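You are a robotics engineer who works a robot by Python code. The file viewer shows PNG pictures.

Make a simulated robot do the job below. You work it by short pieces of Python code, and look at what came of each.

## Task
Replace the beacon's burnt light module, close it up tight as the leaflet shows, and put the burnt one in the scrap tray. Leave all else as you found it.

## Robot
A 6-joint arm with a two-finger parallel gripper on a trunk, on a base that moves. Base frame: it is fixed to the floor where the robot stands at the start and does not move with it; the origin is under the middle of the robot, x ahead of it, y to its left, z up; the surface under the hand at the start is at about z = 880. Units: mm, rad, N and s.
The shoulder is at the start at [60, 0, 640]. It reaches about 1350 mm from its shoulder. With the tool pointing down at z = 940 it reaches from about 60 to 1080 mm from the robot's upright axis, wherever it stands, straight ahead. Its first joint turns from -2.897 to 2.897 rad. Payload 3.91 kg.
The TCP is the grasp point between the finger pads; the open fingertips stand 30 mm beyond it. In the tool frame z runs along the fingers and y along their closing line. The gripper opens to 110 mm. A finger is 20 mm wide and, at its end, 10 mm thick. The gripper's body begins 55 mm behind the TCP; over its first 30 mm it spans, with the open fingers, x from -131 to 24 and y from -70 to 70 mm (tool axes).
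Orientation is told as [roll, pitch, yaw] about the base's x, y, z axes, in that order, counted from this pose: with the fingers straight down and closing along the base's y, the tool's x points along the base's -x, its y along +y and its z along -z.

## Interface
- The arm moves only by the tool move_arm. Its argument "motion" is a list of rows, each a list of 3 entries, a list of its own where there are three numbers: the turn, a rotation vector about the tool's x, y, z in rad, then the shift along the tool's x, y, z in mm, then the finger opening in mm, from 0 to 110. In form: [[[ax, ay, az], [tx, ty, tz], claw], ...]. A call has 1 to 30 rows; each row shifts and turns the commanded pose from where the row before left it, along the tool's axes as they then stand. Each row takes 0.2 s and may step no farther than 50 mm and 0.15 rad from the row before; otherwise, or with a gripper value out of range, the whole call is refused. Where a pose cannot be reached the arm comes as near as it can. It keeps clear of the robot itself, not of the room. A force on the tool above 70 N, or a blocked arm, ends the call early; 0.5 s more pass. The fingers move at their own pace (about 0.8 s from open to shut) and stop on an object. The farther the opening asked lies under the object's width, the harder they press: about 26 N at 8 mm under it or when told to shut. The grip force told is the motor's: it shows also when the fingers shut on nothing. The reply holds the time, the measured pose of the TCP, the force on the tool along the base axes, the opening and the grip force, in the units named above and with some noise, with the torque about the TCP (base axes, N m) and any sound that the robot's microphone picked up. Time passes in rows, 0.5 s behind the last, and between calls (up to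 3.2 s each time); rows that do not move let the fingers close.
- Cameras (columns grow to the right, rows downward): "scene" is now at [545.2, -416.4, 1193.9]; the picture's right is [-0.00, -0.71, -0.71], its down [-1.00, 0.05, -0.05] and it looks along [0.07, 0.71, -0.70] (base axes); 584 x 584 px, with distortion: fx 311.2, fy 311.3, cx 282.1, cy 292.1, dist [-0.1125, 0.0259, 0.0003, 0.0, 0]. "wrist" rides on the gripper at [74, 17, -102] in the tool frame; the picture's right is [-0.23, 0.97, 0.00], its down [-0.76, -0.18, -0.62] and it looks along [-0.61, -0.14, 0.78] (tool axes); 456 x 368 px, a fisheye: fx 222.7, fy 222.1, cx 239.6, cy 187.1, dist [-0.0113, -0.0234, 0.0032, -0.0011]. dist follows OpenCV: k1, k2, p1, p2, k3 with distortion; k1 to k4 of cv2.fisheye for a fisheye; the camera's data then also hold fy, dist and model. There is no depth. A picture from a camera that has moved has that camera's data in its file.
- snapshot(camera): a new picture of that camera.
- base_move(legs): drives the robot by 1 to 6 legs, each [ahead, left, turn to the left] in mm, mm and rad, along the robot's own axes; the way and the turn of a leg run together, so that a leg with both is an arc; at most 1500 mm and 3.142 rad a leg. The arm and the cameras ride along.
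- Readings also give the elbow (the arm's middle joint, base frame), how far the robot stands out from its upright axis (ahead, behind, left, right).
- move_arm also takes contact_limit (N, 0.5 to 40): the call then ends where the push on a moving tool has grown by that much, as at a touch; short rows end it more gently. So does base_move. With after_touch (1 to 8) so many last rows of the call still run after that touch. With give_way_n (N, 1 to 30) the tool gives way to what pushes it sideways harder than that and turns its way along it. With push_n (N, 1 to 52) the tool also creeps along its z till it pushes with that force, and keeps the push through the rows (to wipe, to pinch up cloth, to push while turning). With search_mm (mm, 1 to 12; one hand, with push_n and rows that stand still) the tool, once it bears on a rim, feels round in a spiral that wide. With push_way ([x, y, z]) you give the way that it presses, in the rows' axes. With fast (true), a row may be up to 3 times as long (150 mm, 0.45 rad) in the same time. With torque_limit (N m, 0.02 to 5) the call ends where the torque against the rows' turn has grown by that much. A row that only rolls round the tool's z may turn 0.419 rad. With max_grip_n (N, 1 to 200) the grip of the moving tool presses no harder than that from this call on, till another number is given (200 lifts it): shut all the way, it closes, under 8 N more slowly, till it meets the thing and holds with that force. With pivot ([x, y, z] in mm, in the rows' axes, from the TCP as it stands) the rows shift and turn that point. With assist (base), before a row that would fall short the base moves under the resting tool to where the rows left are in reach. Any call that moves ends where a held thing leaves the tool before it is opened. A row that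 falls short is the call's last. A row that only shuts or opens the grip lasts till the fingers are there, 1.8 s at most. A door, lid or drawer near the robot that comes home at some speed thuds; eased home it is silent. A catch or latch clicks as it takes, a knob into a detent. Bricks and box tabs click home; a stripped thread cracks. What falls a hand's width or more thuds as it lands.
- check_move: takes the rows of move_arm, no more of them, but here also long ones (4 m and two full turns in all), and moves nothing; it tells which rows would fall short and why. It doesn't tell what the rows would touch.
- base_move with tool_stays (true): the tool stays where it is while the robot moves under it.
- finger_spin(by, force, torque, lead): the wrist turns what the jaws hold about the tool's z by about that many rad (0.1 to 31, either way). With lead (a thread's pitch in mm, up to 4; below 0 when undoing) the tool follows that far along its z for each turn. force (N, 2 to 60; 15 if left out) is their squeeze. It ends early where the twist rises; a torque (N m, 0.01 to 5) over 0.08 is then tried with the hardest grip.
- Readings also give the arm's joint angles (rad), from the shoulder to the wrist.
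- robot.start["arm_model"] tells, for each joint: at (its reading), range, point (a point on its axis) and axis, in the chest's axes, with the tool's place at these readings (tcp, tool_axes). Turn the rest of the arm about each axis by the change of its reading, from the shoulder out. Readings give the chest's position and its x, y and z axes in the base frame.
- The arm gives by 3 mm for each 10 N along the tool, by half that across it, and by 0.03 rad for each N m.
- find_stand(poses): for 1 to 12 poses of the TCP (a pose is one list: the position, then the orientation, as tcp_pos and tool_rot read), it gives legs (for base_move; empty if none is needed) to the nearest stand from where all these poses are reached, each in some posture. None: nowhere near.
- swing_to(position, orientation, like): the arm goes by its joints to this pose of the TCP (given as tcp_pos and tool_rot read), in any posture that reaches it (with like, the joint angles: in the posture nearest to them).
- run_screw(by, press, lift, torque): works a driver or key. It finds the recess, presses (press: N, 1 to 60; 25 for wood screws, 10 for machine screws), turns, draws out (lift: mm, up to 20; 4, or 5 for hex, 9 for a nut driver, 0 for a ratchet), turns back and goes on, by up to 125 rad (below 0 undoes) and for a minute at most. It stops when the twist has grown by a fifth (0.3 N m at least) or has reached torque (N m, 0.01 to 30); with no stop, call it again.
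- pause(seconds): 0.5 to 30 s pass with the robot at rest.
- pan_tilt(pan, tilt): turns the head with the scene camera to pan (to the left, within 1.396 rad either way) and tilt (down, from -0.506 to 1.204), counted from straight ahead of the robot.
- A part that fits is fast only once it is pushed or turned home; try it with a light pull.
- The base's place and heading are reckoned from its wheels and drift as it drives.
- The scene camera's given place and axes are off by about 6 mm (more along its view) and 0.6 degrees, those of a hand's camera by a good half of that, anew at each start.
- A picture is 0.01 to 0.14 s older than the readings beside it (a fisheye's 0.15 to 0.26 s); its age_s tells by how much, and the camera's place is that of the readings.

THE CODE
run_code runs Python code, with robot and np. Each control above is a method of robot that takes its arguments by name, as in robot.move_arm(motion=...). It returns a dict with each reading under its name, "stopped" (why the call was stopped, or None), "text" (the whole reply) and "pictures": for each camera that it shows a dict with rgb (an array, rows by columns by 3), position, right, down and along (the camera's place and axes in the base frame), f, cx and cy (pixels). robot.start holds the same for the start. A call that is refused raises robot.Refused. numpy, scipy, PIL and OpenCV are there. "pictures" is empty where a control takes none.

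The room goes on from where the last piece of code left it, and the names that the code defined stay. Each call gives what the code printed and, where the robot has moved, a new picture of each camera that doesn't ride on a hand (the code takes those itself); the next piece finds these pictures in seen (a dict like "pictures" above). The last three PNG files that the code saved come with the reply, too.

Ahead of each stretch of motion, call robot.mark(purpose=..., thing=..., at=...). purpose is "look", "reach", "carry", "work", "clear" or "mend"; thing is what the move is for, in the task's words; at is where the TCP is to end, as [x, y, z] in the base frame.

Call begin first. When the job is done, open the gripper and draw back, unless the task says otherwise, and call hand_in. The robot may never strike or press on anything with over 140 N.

Request:
begin()

```text
The code runs in /workdir/runs/start0.
time_s: 0.0
tcp_pos: [429.1, -483.6, 1130.8]
tool_rot: [0.0, 0.002, 0.002]
wrist_force: [0.6, -0.3, 0.4]
ft_torque: [0.03, -0.01, 0.01]
opening: 110.2
grasp_force: 0.0
joint angles: [0.92, 0.033, 0.0, 1.428, 0.0, 1.681, -0.92]
elbow: [100.3, -52.5, 1231.7]
robot x, y, heading: [5.0, -1.5, 0.0]
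stands out: [561.0, 305.0, 305.0, 553.0]
chest position: [62.3, -1.4, 639.3]
chest axes: [[1.0, 0.0, -0.0023], [0.0, 1.0, 0.0018], [0.0023, -0.0018, 1.0]]
head pan, tilt: [0.785, -0.066]
at 0 s; pictures: scene
```

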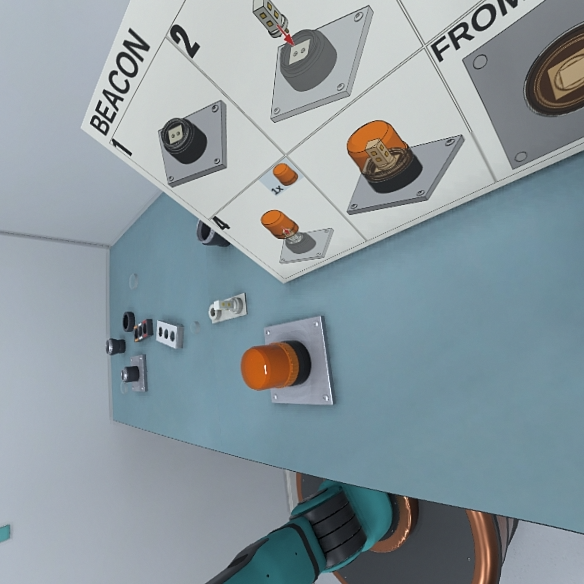

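```python
import numpy as np, cv2
from PIL import Image
for k,v in robot.start.items():
    if k!='pictures': print(k, v)
for k,v in robot.start['pictures'].items():
    print(k, {a:(b if a!='rgb' else b.shape) for a,b in v.items()})
print([m for m in dir(robot) if not m.startswith('_')])
s=robot.snapshot(camera='scene'); w=robot.snapshot(camera='wrist')
print(s['text']); print(w['text'])
def up(rgb,f=2): return Image.fromarray(rgb).resize((int(rgb.shape[1]*f),int(rgb.shape[0]*f)),Image.LANCZOS)
up(s['pictures']['scene']['rgb']).save('s0.png'); up(w['pictures']['wrist']['rgb']).save('w0.png')
```

```text
stopped None
text time_s: 0.0
tcp_pos: [429.1, -483.6, 1130.8]
tool_rot: [0.0, 0.002, 0.002]
wrist_force: [0.6, -0.3, 0.4]
ft_torque: [0.03, -0.01, 0.01]
opening: 110.2
grasp_force: 0.0
joint angles: [0.92, 0.033, 0.0, 1.428, 0.0, 1.681, -0.92]
elbow: [100.3, -52.5, 1231.7]
robot x, y, heading: [5.0, -1.5, 0.0]
stands out: [561.0, 305.0, 305.0, 553.0]
chest position: [62.3, -1.4, 639.3]
chest axes: [[1.0, 0.0, -0.0023], [0.0, 1.0, 0.0018], [0.0023, -0.0018, 1.0]]
head pan, tilt: [0.785, -0.066]
time_s 0.0
tcp_pos [429.1, -483.6, 1130.8]
tool_rot [0.0, 0.002, 0.002]
wrist_force [0.6, -0.3, 0.4]
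ft_torque [0.03, -0.01, 0.01]
opening 110.2
grasp_force 0.0
joint angles [0.92, 0.033, 0.0, 1.428, 0.0, 1.681, -0.92]
elbow [100.3, -52.5, 1231.7]
robot x, y, heading [5.0, -1.5, 0.0]
stands out [561.0, 305.0, 305.0, 553.0]
chest position [62.3, -1.4, 639.3]
chest axes [[1.0, 0.0, -0.0023], [0.0, 1.0, 0.0018], [0.0023, -0.0018, 1.0]]
head pan, tilt [0.785, -0.066]
arm_model {'at': [0.91996, 0.03246, 0.0, 1.42698, 0.00035, 1.68075, -0.92031], 'range': [[-2.86234, 2.86234], [-1.46608, 2.05949], [0.0, 0.0], [0.03491, 2.56563], [-2.86234, 2.86234], [-2.00713, 2.00713], [-3.00197, 3.00197]], 'point': [[-1.1, 0.9, -149.3], [-1.5, 1.1, 0.7], [1.6, -3.2, 178.4], [36.9, -49.9, 591.8], [139.0, -184.2, 657.7], [363.0, -478.3, 700.1], [363.2, -478.5, 630.1]], 'axis': [[0.0023, -0.0018, -1.0], [0.7956, 0.6059, 0.0008], [0.0, 0.0, 0.0], [0.7956, 0.6059, 0.0008], [0.6018, -0.7904, 0.1139], [0.7955, 0.6059, 0.0011], [0.0034, -0.0027, -1.0]], 'slides': [False, False, False, False, False, False, False], 'tcp': [363.7, -478.8, 495.1], 'tool_axes': [[-1.0, -0.0003, -0.0034], [-0.0003, 1.0, -0.0027], [0.0034, -0.0027, -1.0]]}
scene {'position': array([ 545.2, -416.4, 1193.9]), 'right': array([-6.000e-04, -7.062e-01, -7.080e-01]), 'down': array([-0.9978,  0.0471, -0.0462]), 'along': array([ 0.066 ,  0.7064, -0.7047]), 'f': 311.2, 'cx': 282.1, 'cy': 292.1, 'fy': 311.3, 'dist': array([-0.1125,  0.0259,  0.0003,  0.    ,  0.    ]), 'model': 'radial', 'age_s': 0.106, 'rgb': (584, 584, 3)}
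wrist {'position': array([ 355.3, -465.5, 1232. ]), 'right': array([2.253e-01, 9.743e-01, 2.000e-04]), 'down': array([ 0.7624, -0.1764,  0.6226]), 'along': array([ 0.6067, -0.1401, -0.7826]), 'f': 222.7, 'cx': 239.6, 'cy': 187.1, 'fy': 222.1, 'dist': array([-0.0113, -0.0234,  0.0032, -0.0011]), 'model': 'fisheye', 'age_s': 0.209, 'rgb': (368, 456, 3)}
['Refused', 'start']
taken
taken
at 0 s; pictures: s0.png, w0.png
```

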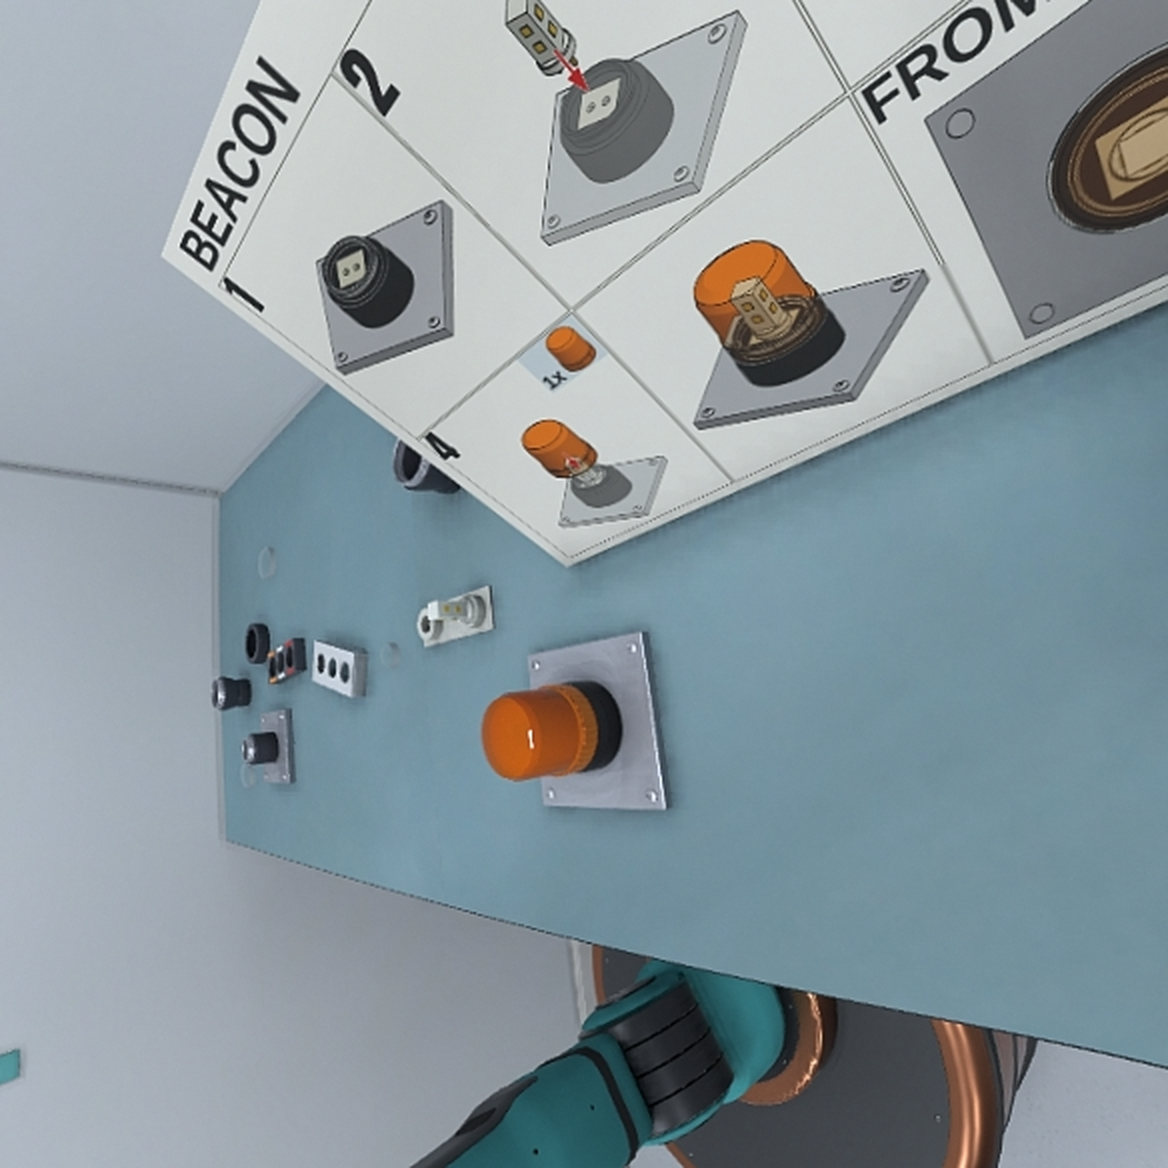

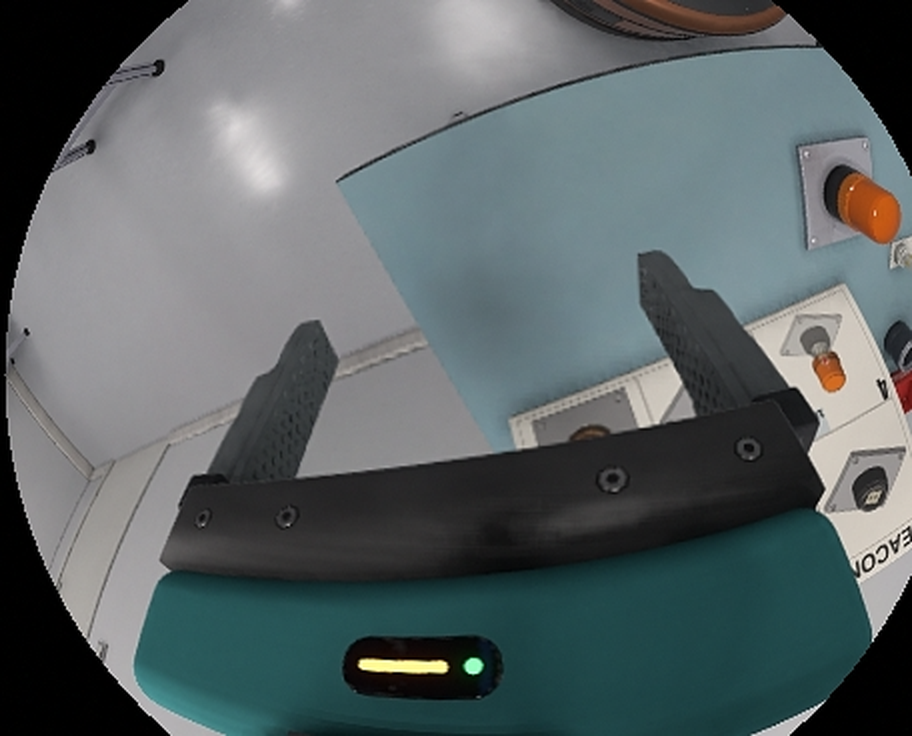

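```python
from scipy.spatial.transform import Rotation as Rot
def camR(p): return np.stack([p['right'],p['down'],p['along']],1)
def Kof(p): return np.array([[p['f'],0,p['cx']],[0,p.get('fy',p['f']),p['cy']],[0,0,1.]])
def proj(p,X):
    X=np.atleast_2d(np.asarray(X,float)); c=(X-p['position'])@camR(p)
    d=p['dist']
    if p['model']=='fisheye':
        r=np.hypot(c[:,0],c[:,1]); th=np.arctan2(r,c[:,2])
        td=th*(1+d[0]*th**2+d[1]*th**4+d[2]*th**6+d[3]*th**8)
        x=c[:,0]/np.maximum(r,1e-9)*td; y=c[:,1]/np.maximum(r,1e-9)*td
    else:
        z=np.maximum(c[:,2],1e-6); a=c[:,0]/z; b=c[:,1]/z; r2=a*a+b*b
        k=1+d[0]*r2+d[1]*r2**2+d[4]*r2**3
        x=a*k+2*d[2]*a*b+d[3]*(r2+2*a*a); y=b*k+d[2]*(r2+2*b*b)+2*d[3]*a*b
    return np.stack([p['f']*x+p['cx'],p['fy']*y+p['cy']],1)
def ray(p,uv):
    uv=np.atleast_2d(np.asarray(uv,float)); d=p['dist']
    x=(uv[:,0]-p['cx'])/p['f']; y=(uv[:,1]-p['cy'])/p['fy']
    if p['model']=='fisheye':
        td=np.hypot(x,y); th=td.copy()
        for i in range(30): th=td/(1+d[0]*th**2+d[1]*th**4+d[2]*th**6+d[3]*th**8)
        s=np.sin(th)/np.maximum(td,1e-9); c=np.stack([x*s,y*s,np.cos(th)],1)
    else:
        a=x.copy(); b=y.copy()
        for i in range(50):
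            r2=a*a+b*b; k=1+d[0]*r2+d[1]*r2**2+d[4]*r2**3
            a=(x-(2*d[2]*a*b+d[3]*(r2+2*a*a)))/k; b=(y-(d[2]*(r2+2*b*b)+2*d[3]*a*b))/k
        c=np.stack([a,b,np.ones_like(a)],1); c/=np.linalg.norm(c,axis=1)[:,None]
    return c@camR(p).T
def onz(p,uv,z):
    r=ray(p,uv); t=(z-p['position'][2])/r[:,2]; return p['position']+r*t[:,None]
def sample(p,X,shape):
    uv=proj(p,X).astype(np.float32)
    return cv2.remap(p['rgb'],uv[:,0].reshape(shape),uv[:,1].reshape(shape),cv2.INTER_CUBIC)
def view(p,target,fov=30,n=900,upv=(0,0,1)):
    a=np.asarray(target,float)-p['position']; a/=np.linalg.norm(a)
    r=np.cross(a,upv); r/=np.linalg.norm(r); d=np.cross(a,r)
    f=n/2/np.tan(np.radians(fov/2)); g=(np.arange(n)-(n-1)/2)/f
    U,V=np.meshgrid(g,g); X=p['position']+100*(a+U.reshape(-1,1)*r+V.reshape(-1,1)*d)
    q=dict(position=p['position'],right=r,down=d,along=a,f=f,fy=f,cx=(n-1)/2,cy=(n-1)/2,dist=np.zeros(5),model='radial')
    q['rgb']=sample(p,X,(n,n)); return q
def save(q,name): Image.fromarray(q['rgb'] if isinstance(q,dict) else q).save(name)
S0=s['pictures']['scene']; W0=w['pictures']['wrist']
print(onz(S0,[[320.5,316],[333,404],[272,404],[264.5,327],[284,283],[228,305],[215,232]],880))
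robot.mark(purpose='look',thing='leaflet',at=[429,-484,1131])
r=robot.pan_tilt(pan=0.15,tilt=-0.5)
print(r['text'])
S1=robot.snapshot(camera='scene')['pictures']['scene']
print({a:(b if a!='rgb' else b.shape) for a,b in S1.items()})
up(S1['rgb']).save('s1.png')
```

```text
[[ 540.9193521  -170.79290036  880.        ]
 [ 433.38237829 -189.75690955  880.        ]
 [ 411.29828256  -80.65277975  880.        ]
 [ 523.63390168  -64.10802327  880.        ]
 [ 587.41335824 -105.58792791  880.        ]
 [ 558.45281062   31.25705927  880.        ]
 [ 696.27499876   76.82423179  880.        ]]
time_s: 1.4
tcp_pos: [429.2, -483.8, 1130.4]
tool_rot: [0.001, 0.002, 0.002]
wrist_force: [-0.3, -0.4, -0.9]
ft_torque: [0.01, -0.01, 0.04]
opening: 110.2
grasp_force: 0.1
joint angles: [0.92, 0.033, 0.0, 1.428, 0.0, 1.681, -0.92]
elbow: [100.3, -52.5, 1231.7]
robot x, y, heading: [5.0, -1.5, 0.0]
stands out: [592.0, 305.0, 305.0, 553.0]
chest position: [62.3, -1.4, 639.3]
chest axes: [[1.0, 0.0, -0.0023], [0.0, 1.0, 0.0018], [0.0023, -0.0018, 1.0]]
head pan, tilt: [0.152, -0.499]
{'position': array([ 582. , -472.2, 1188.3]), 'right': array([ 0.    , -0.9882, -0.1529]), 'down': array([-0.8787,  0.073 , -0.4718]), 'along': array([ 0.4774,  0.1343, -0.8684]), 'f': 311.2, 'cx': 282.1, 'cy': 292.1, 'fy': 311.3, 'dist': array([-0.1125,  0.0259,  0.0003,  0.    ,  0.    ]), 'model': 'radial', 'age_s': 0.099, 'rgb': (584, 584, 3)}
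at 1 s; pictures: scene, s1.png
```

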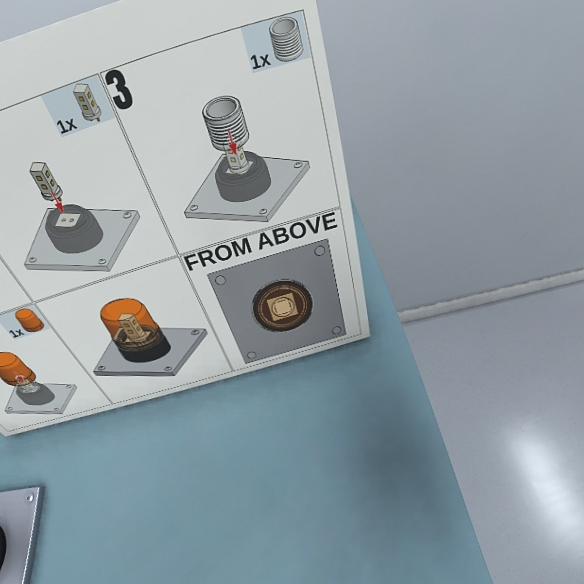

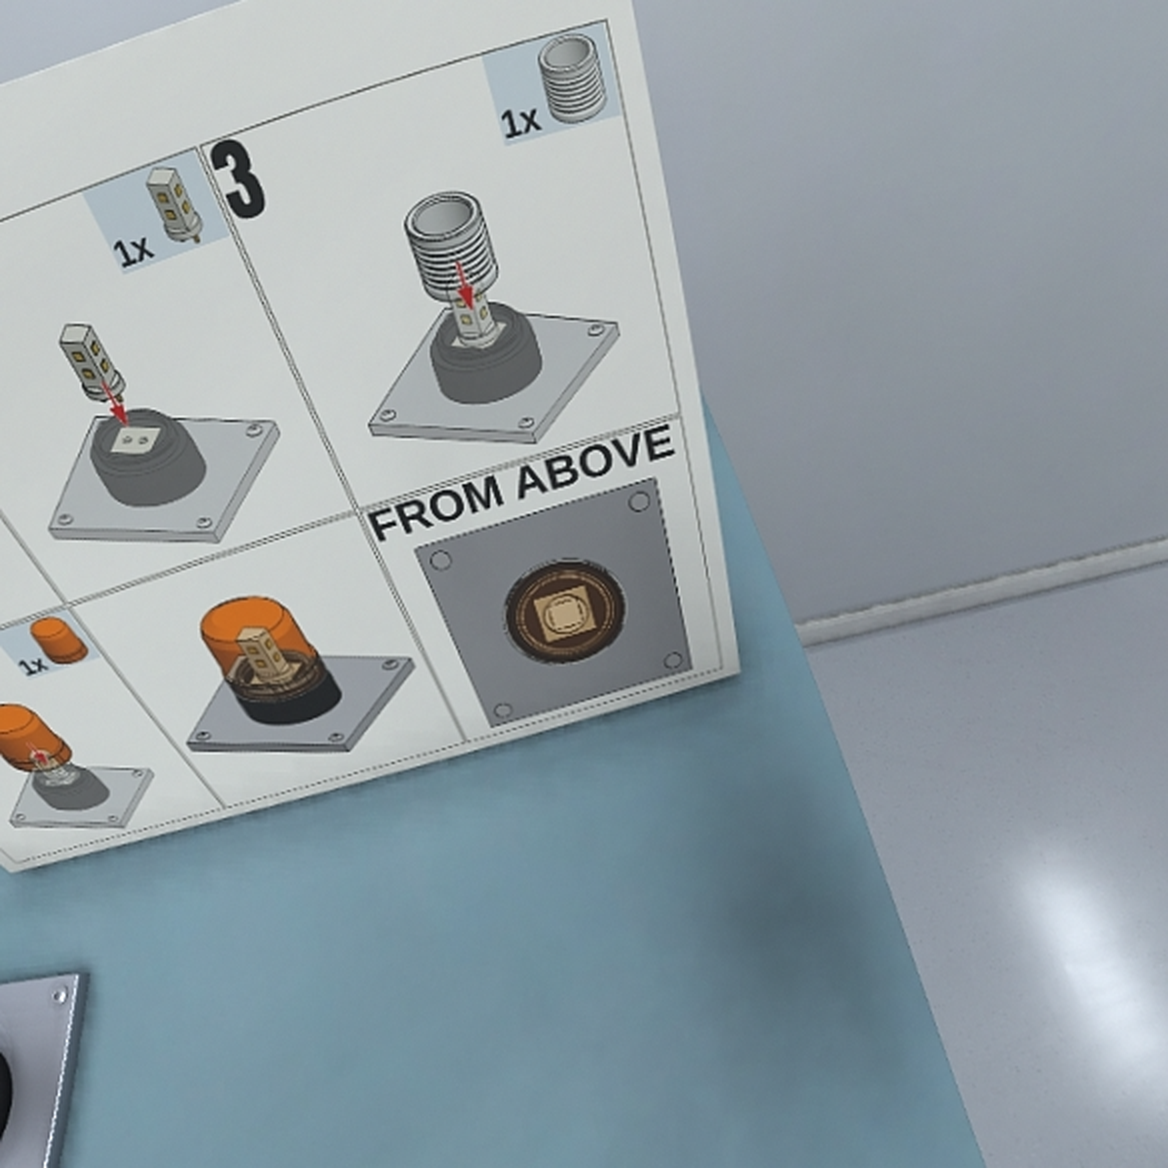

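```python
A=onz(S0,[[284,283]],880)[0]; B=onz(S1,[[370,336]],880)[0]; print(A,B)
e=(B-A)/np.linalg.norm(B-A)
# top-left corner: ray intersect plane through A perpendicular to e
r0=ray(S0,[[81,128]])[0]; t=((A-S0['position'])@e)/(r0@e); C=S0['position']+t*r0; print(C)
u=(C-A); H=np.linalg.norm(u); u/=H; Wd=np.linalg.norm(B-A); print(H,Wd,u)
sc=2.6
gx=np.arange(-10,Wd+10,1/sc); gy=np.arange(H+10,-10,-1/sc)
U,V=np.meshgrid(gx,gy); X=A+U.reshape(-1,1)*e+V.reshape(-1,1)*u
save(sample(S0,X,U.shape),'l0.png'); save(sample(S1,X,U.shape),'l1.png')
save(view(S0,[500,150,900],40,1100),'v0.png')
```

```text
[ 587.41335824 -105.58792791  880.        ] [ 692.84857569 -515.50131961  880.        ]
[ 733.9326361   -67.90120619 1139.23706942]
300.1533707011609 423.2559199518682 [0.48814803 0.12555822 0.86368202]
at 1 s; pictures: l0.png, l1.png, v0.png
```

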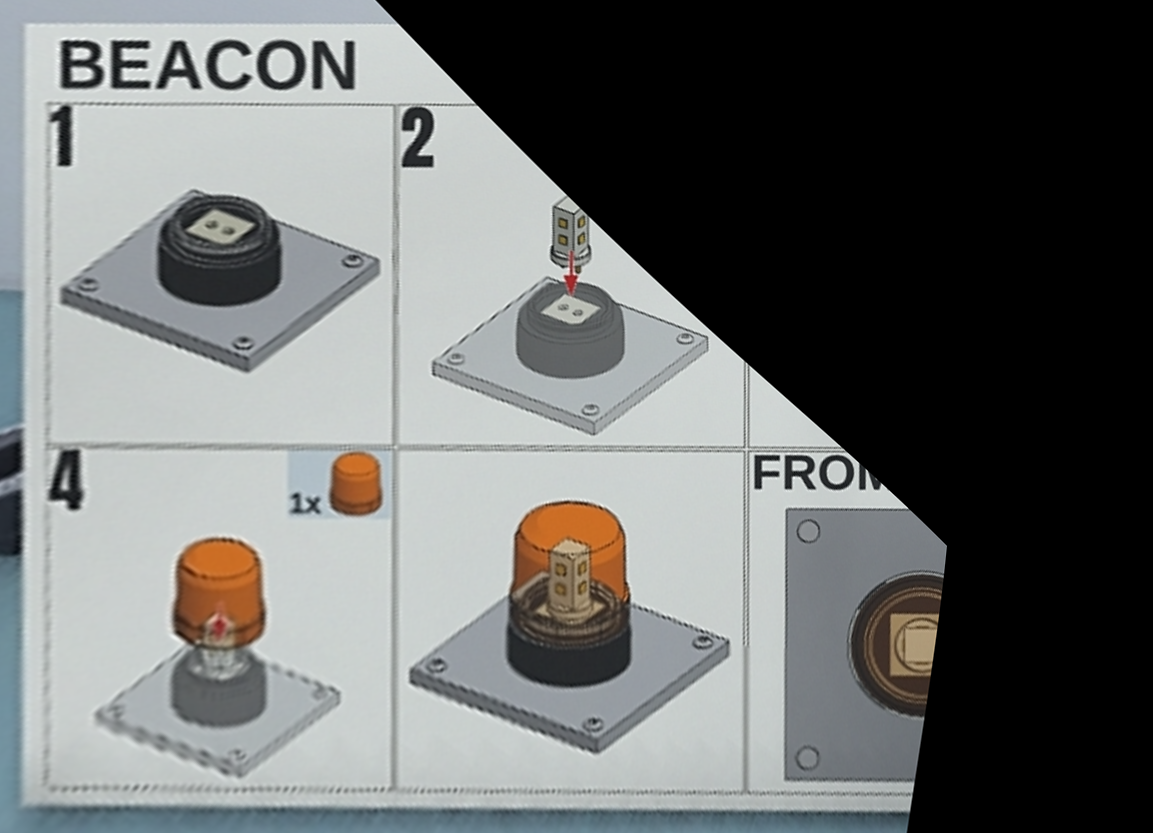

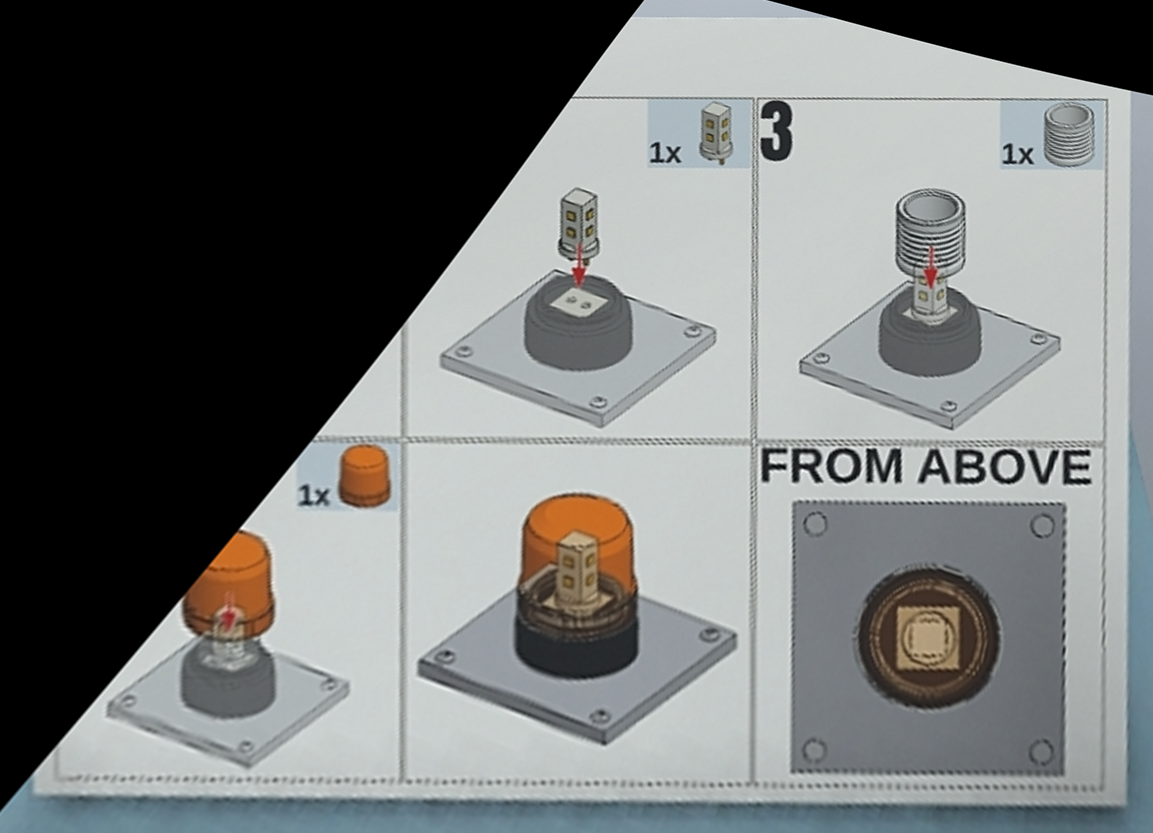

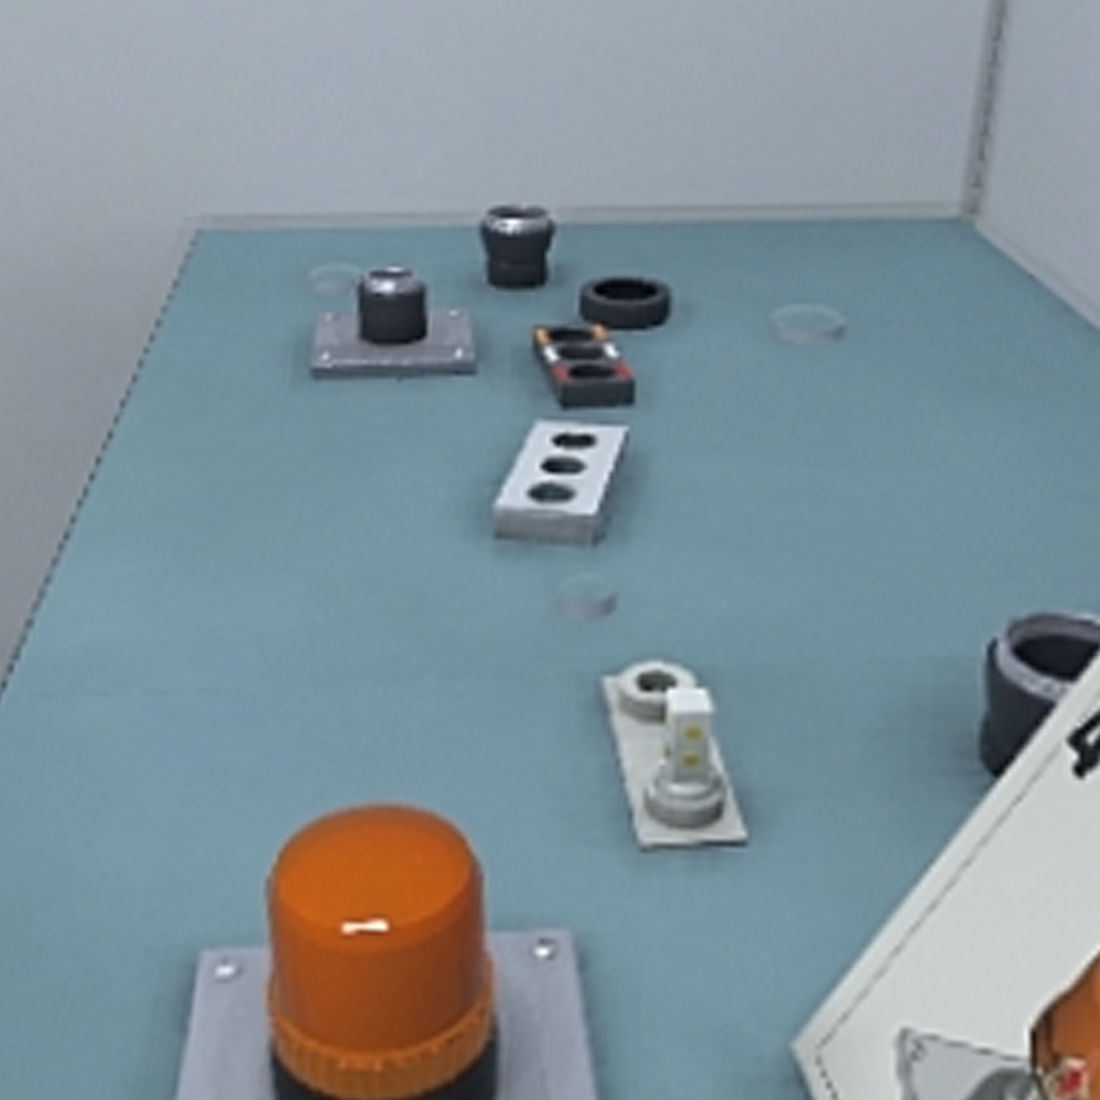

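```python
def tri(obs):
    M=np.zeros((3,3)); b=np.zeros(3)
    for p,uv in obs:
        r=ray(p,uv)[0]; P=np.eye(3)-np.outer(r,r); M+=P; b+=P@p['position']
    X=np.linalg.solve(M,b)
    return X,[np.round(proj(p,X)[0]-uv,1) for p,uv in obs]
def crop(p,x0,y0,x1,y1,f=8,grid=10):
    im=cv2.resize(p['rgb'][y0:y1,x0:x1],None,fx=f,fy=f,interpolation=cv2.INTER_CUBIC).copy()
    if grid:
        for x in range((x0//grid+1)*grid,x1,grid):
            X=int((x-x0+0.5)*f); cv2.line(im,(X,0),(X,8),(255,255,0),1); cv2.putText(im,str(x),(X-12,20),0,0.4,(255,255,0),1)
        for y in range((y0//grid+1)*grid,y1,grid):
            Y=int((y-y0+0.5)*f); cv2.line(im,(0,Y),(8,Y),(255,255,0),1); cv2.putText(im,str(y),(10,Y+4),0,0.4,(255,255,0),1)
    return im
save(crop(S0,200,280,345,415,8),'c0.png'); save(crop(W0,385,55,456,215,7),'c1.png')
print(tri([(S0,[316,324.5]),(W0,[406.5,118.5])]),tri([(S0,[326.5,398]),(W0,[403,77.5])]),tri([(S0,[274.5,396.5]),(W0,[432,72.5])]))
```

```text
(array([ 529.82781126, -161.09056001,  880.49207313]), [array([-1.6,  0.1]), array([-0.9, -0.2])]) (array([ 440.45935147, -181.86200047,  886.44529467]), [array([-1.8,  0.1]), array([-1.1, -0.1])]) (array([424.40492204, -87.71209925, 884.3344341 ]), [array([-1.3,  0.1]), array([-0.8, -0.2])])
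at 1 s; pictures: c0.png, c1.png
```

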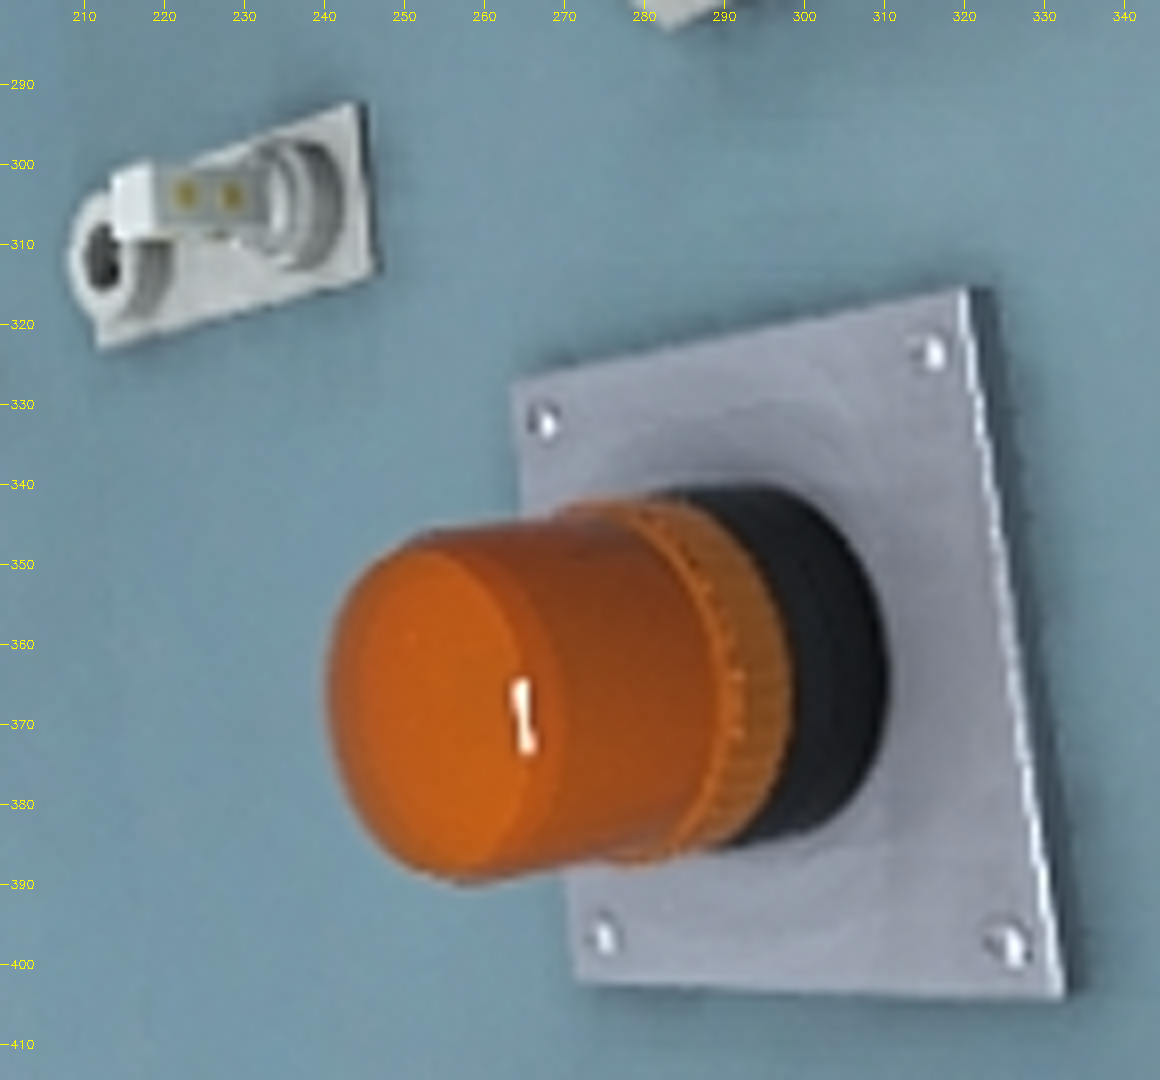

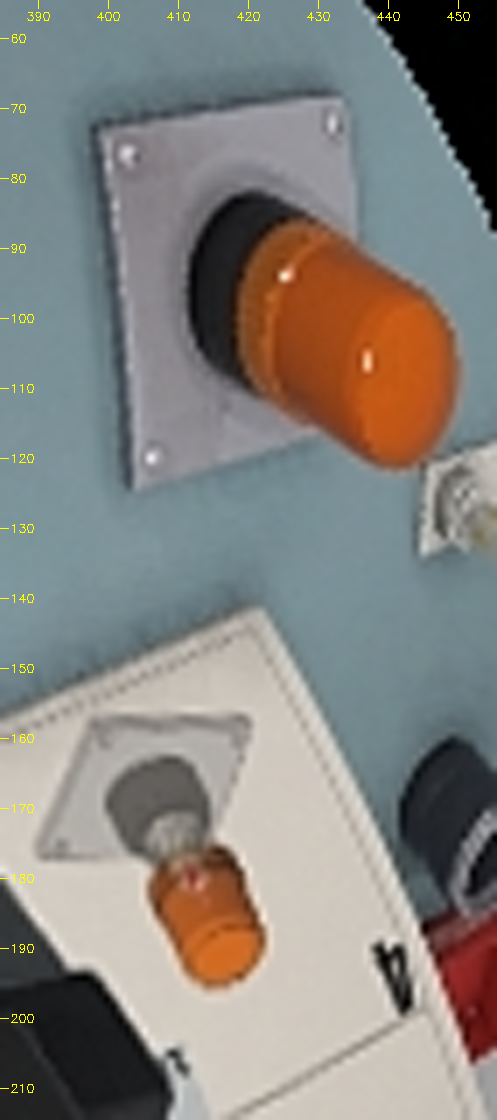

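```python
print(tri([(S0,[254,367]),(W0,[443,109])]))
sc4=onz(S0,[[316,323.5],[325.5,397.5],[274.7,396.7],[267.5,332.3]],889); print(sc4, sc4.mean(0))
for z in (960,970,980): print(z,onz(S0,[[254,367],[255,346],[258,389.5]],z))
R0=np.diag([-1.,1,-1])
def Rof(rpy): return Rot.from_euler('xyz',rpy).as_matrix()@R0
def rpyof(R): return Rot.from_matrix(R@R0).as_euler('xyz')
def rows_from(poses,p0,R0_):
    rows=[]; p=np.array(p0,float); R=R0_
    for (q,Q,g) in poses:
        rv=Rot.from_matrix(R.T@Q).as_rotvec(); t=R.T@(np.array(q)-p)
        rows.append([rv.tolist(),t.tolist(),float(g)]); p=np.array(q,float); R=Q
    return rows
from scipy.spatial.transform import Slerp
def plan(p0,R0_,g0,way,vmax=40,wmax=0.12,blend=25,n=None):
    """way: list of (pos, R, grip); rounded corners, eased ends"""
    P=[np.array(p0,float)]+[np.array(w[0],float) for w in way]; Rs=[R0_]+[w[1] for w in way]; G=[g0]+[w[2] for w in way]
    L=[max(np.linalg.norm(P[i+1]-P[i]),np.linalg.norm(Rot.from_matrix(Rs[i].T@Rs[i+1]).as_rotvec())*vmax/wmax,1e-3) for i in range(len(way))]
    s=np.r_[0,np.cumsum(L)]; T=s[-1]
    rv=np.array([Rot.from_matrix(R0_.T@R).as_rotvec() for R in Rs]); D=np.c_[np.array(P),rv,G]
    def f(x):
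        w=min(blend,x,T-x); xs=np.linspace(x-w,x+w,21)
        return np.array([np.interp(xs,s,D[:,k]).mean() for k in range(7)])
    if n is None: n=int(np.ceil(T/vmax))+2
    k=np.arange(n)+0.5; v=np.minimum(1,np.minimum(k,n-k)/2.0); c=np.cumsum(v)/v.sum()*T; c[-1]=T
    out=[]
    for x in c:
        d=f(x); out.append((d[:3],R0_@Rot.from_rotvec(d[3:6]).as_matrix(),float(np.clip(d[6],0,110))))
    return out
ST={'r':r,'g':110.}
LOG=[]
def brief(r):
    print('t',r['time_s'],'pos',r['tcp_pos'],'rot',r['tool_rot'],'F',r['wrist_force'],'T',r['ft_torque'],'open',r['opening'],'grip',r['grasp_force'],'j7',r['joint angles'][-1],'stopped',r['stopped'])
    std=('time_s','tcp_pos','tool_rot','wrist_force','ft_torque','opening','grasp_force','joint angles','elbow','robot x','stands out','chest','head pan')
    for l in r['text'].split('\n'):
        if not l.startswith(std): print('   >',l)
def cur():
    r=ST['r']; return np.array(r['tcp_pos'],float),Rof(r['tool_rot'])
def go(way,vmax=40,wmax=0.12,blend=25,n=None,frm=None,tail=0,check=False,**kw):
    p,R=frm if frm is not None else cur()
    poses=plan(p,R,ST['g'],way,vmax,wmax,blend,n); poses+= [poses[-1]]*tail
    rows=rows_from(poses,p,R)
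    if check:
        print(robot.check_move(motion=rows)['text']); return poses
    r=robot.move_arm(motion=rows,**kw); ST['r']=r; ST['g']=way[-1][2]; ST['cmd']=(poses[-1][0],poses[-1][1]); LOG.append(r); brief(r); return r
def snap(cam):
    p=robot.snapshot(camera=cam)['pictures'][cam]; p['tcp']=cur(); return p
ps=go([([470,-135,1075],Rof([0,0,0]),110)],check=True); print(len(ps))
```

```text
(array([ 478.88846673, -119.90678458,  950.57555492]), [array([-2.3,  0.1]), array([-1.2, -0.4])])
[[ 531.65486521 -170.65806478  889.        ]
 [ 442.31612942 -185.11941624  889.        ]
 [ 426.65197473  -95.86802388  889.        ]
 [ 516.80634483  -80.75773325  889.        ]] [ 479.35732855 -133.10080954  889.        ]
960 [[ 482.09909689 -135.63007913  960.        ]
 [ 506.5961064  -137.39008216  960.        ]
 [ 457.20834758 -142.7653768   960.        ]]
970 [[ 484.79686957 -147.63392355  970.        ]
 [ 508.24655076 -149.31868061  970.        ]
 [ 460.97028227 -154.4641636   970.        ]]
980 [[ 487.49464226 -159.63776796  980.        ]
 [ 509.89699513 -161.24727906  980.        ]
 [ 464.73221696 -166.1629504   980.        ]]
every row is in reach
11
at 1 s; pictures: scene
```

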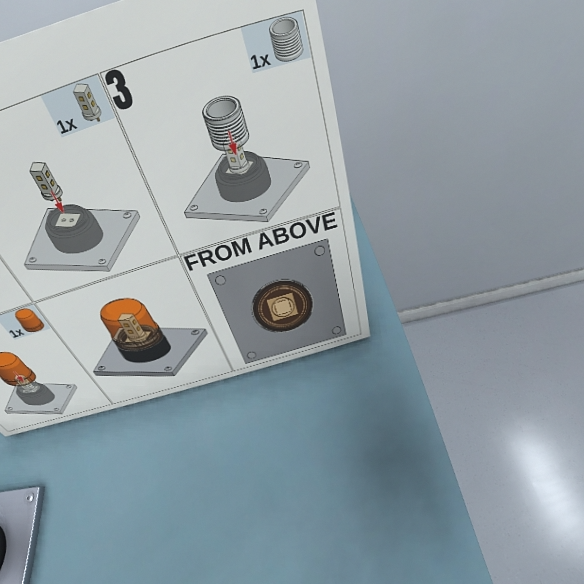

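```python
robot.mark(purpose='reach',thing='beacon dome',at=[478,-132,1060])
r=robot.pan_tilt(pan=0.0,tilt=0.35); ST['r']=r; print(r['text'])
S2=snap('scene'); W2=snap('wrist')
r=go([([478,-132,1060],Rof([0,0,0]),90)])
print(r['text'], r['pictures'].keys())
S3=snap('scene'); W3=snap('wrist')
print(S2['position'],S3['position'],S3['along'])
up(S3['rgb']).save('s3.png'); up(W3['rgb'],2.5).save('w3.png'); save(S2,'s2.png')
```

```text
time_s: 3.0
tcp_pos: [429.2, -483.8, 1130.4]
tool_rot: [0.001, 0.002, 0.002]
wrist_force: [0.2, 0.2, 0.0]
ft_torque: [-0.01, -0.01, -0.01]
opening: 110.2
grasp_force: 0.0
joint angles: [0.92, 0.033, 0.0, 1.428, 0.0, 1.681, -0.92]
elbow: [100.3, -52.5, 1231.7]
robot x, y, heading: [5.0, -1.5, 0.0]
stands out: [545.0, 305.0, 305.0, 553.0]
chest position: [62.3, -1.4, 639.3]
chest axes: [[1.0, 0.0, -0.0023], [0.0, 1.0, 0.0018], [0.0023, -0.0018, 1.0]]
head pan, tilt: [0.0, 0.353]
t 6.8 pos [476.3, -130.6, 1059.9] rot [0.0, 0.002, 0.002] F [-0.9, 0.5, 0.0] T [-0.01, 0.0, -0.02] open 89.9 grip 0.1 j7 -0.304 stopped None
   > joints allow a turn about the tool's z of: [3.316, -2.618]
time_s: 6.8
tcp_pos: [476.3, -130.6, 1059.9]
tool_rot: [0.0, 0.002, 0.002]
wrist_force: [-0.9, 0.5, 0.0]
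ft_torque: [-0.01, 0.0, -0.02]
opening: 89.9
grasp_force: 0.1
joint angles: [0.304, -0.269, 0.0, 1.847, 0.0, 1.564, -0.304]
elbow: [-48.1, 33.6, 1224.0]
joints allow a turn about the tool's z of: [3.316, -2.618]
robot x, y, heading: [5.0, -1.5, 0.0]
stands out: [592.0, 305.0, 305.0, 305.0]
chest position: [59.9, 1.0, 639.5]
chest axes: [[1.0, 0.0, -0.0016], [0.0, 1.0, 0.0002], [0.0016, -0.0002, 1.0]]
head pan, tilt: [0.0, 0.353] dict_keys([])
[ 504.5 -482.9 1161.2] [ 551.8 -129.8 1091.1] [-0.3459  0.0012 -0.9383]
at 7 s; pictures: scene, s3.png, w3.png, s2.png
```

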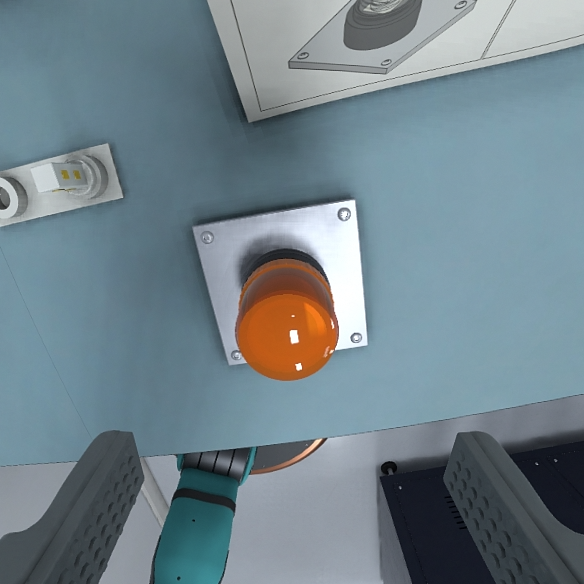

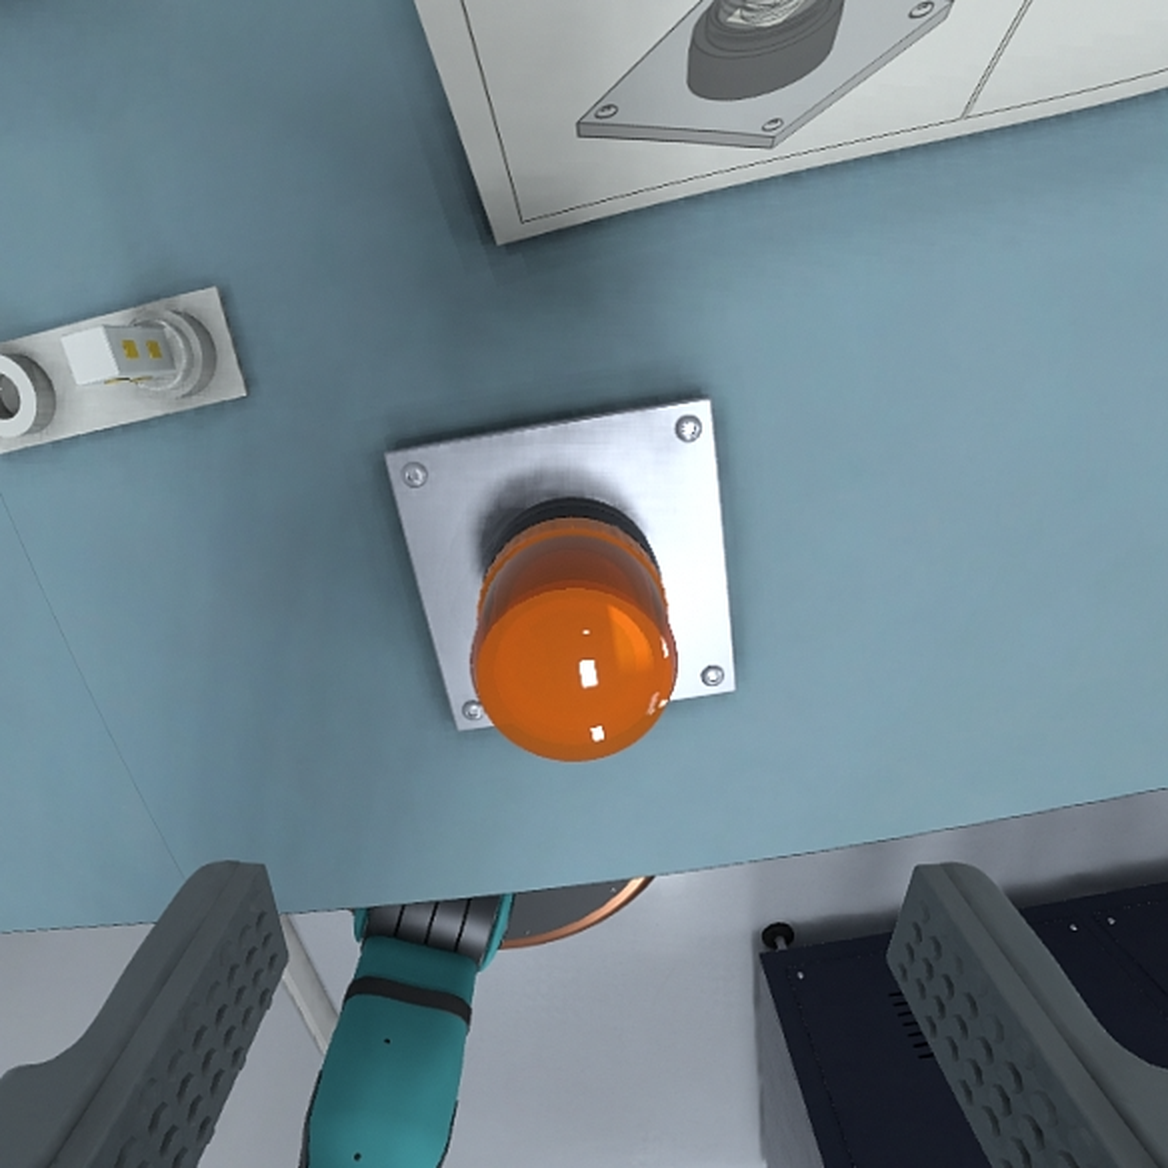

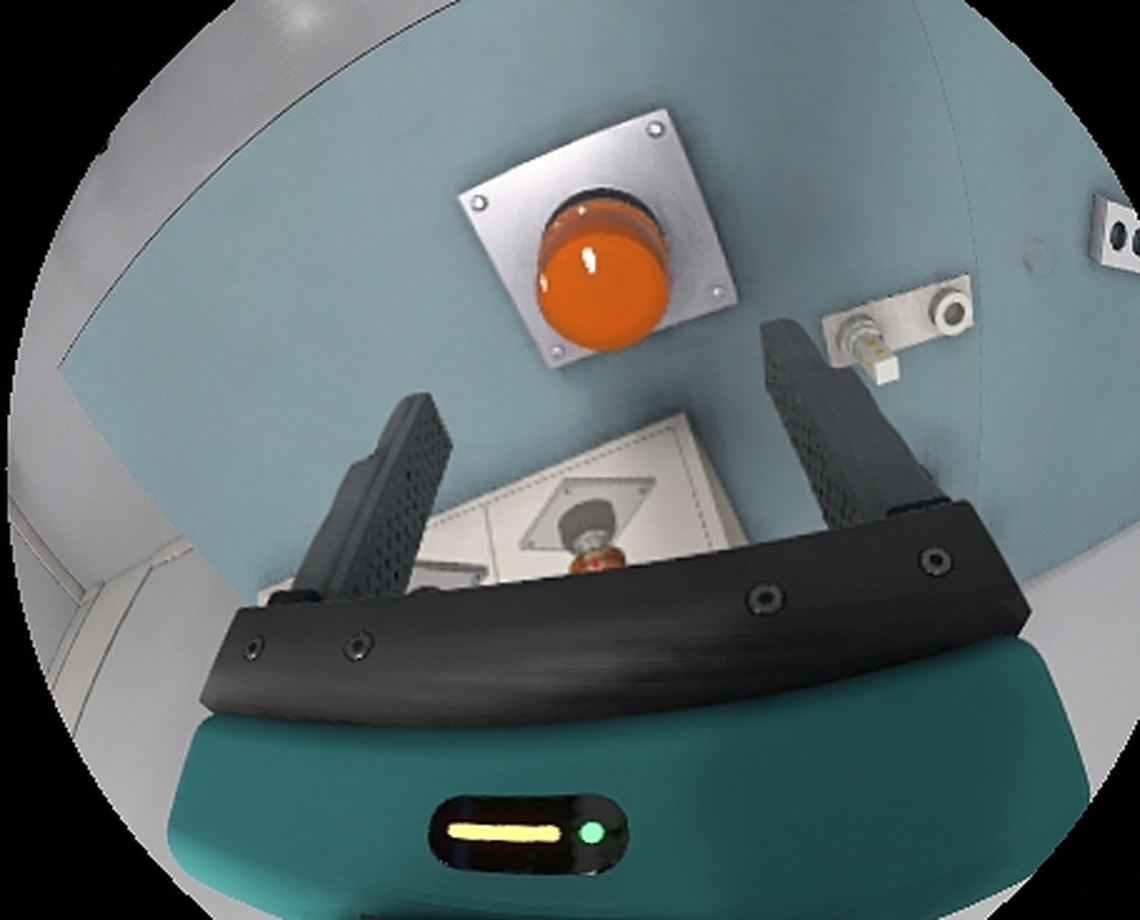

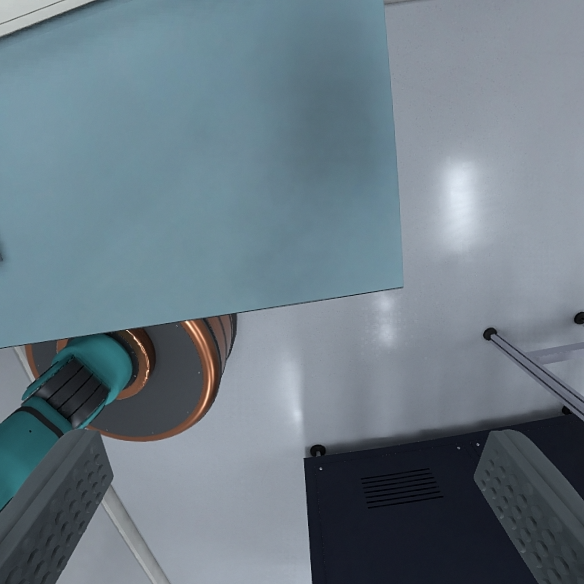

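```python
save(crop(S3,180,185,385,390,6),'c0.png'); save(crop(W3,170,30,400,190,6),'c1.png'); save(crop(S3,0,90,280,240,5),'c2.png')
```

```text
at 7 s; pictures: c0.png, c1.png, c2.png
```

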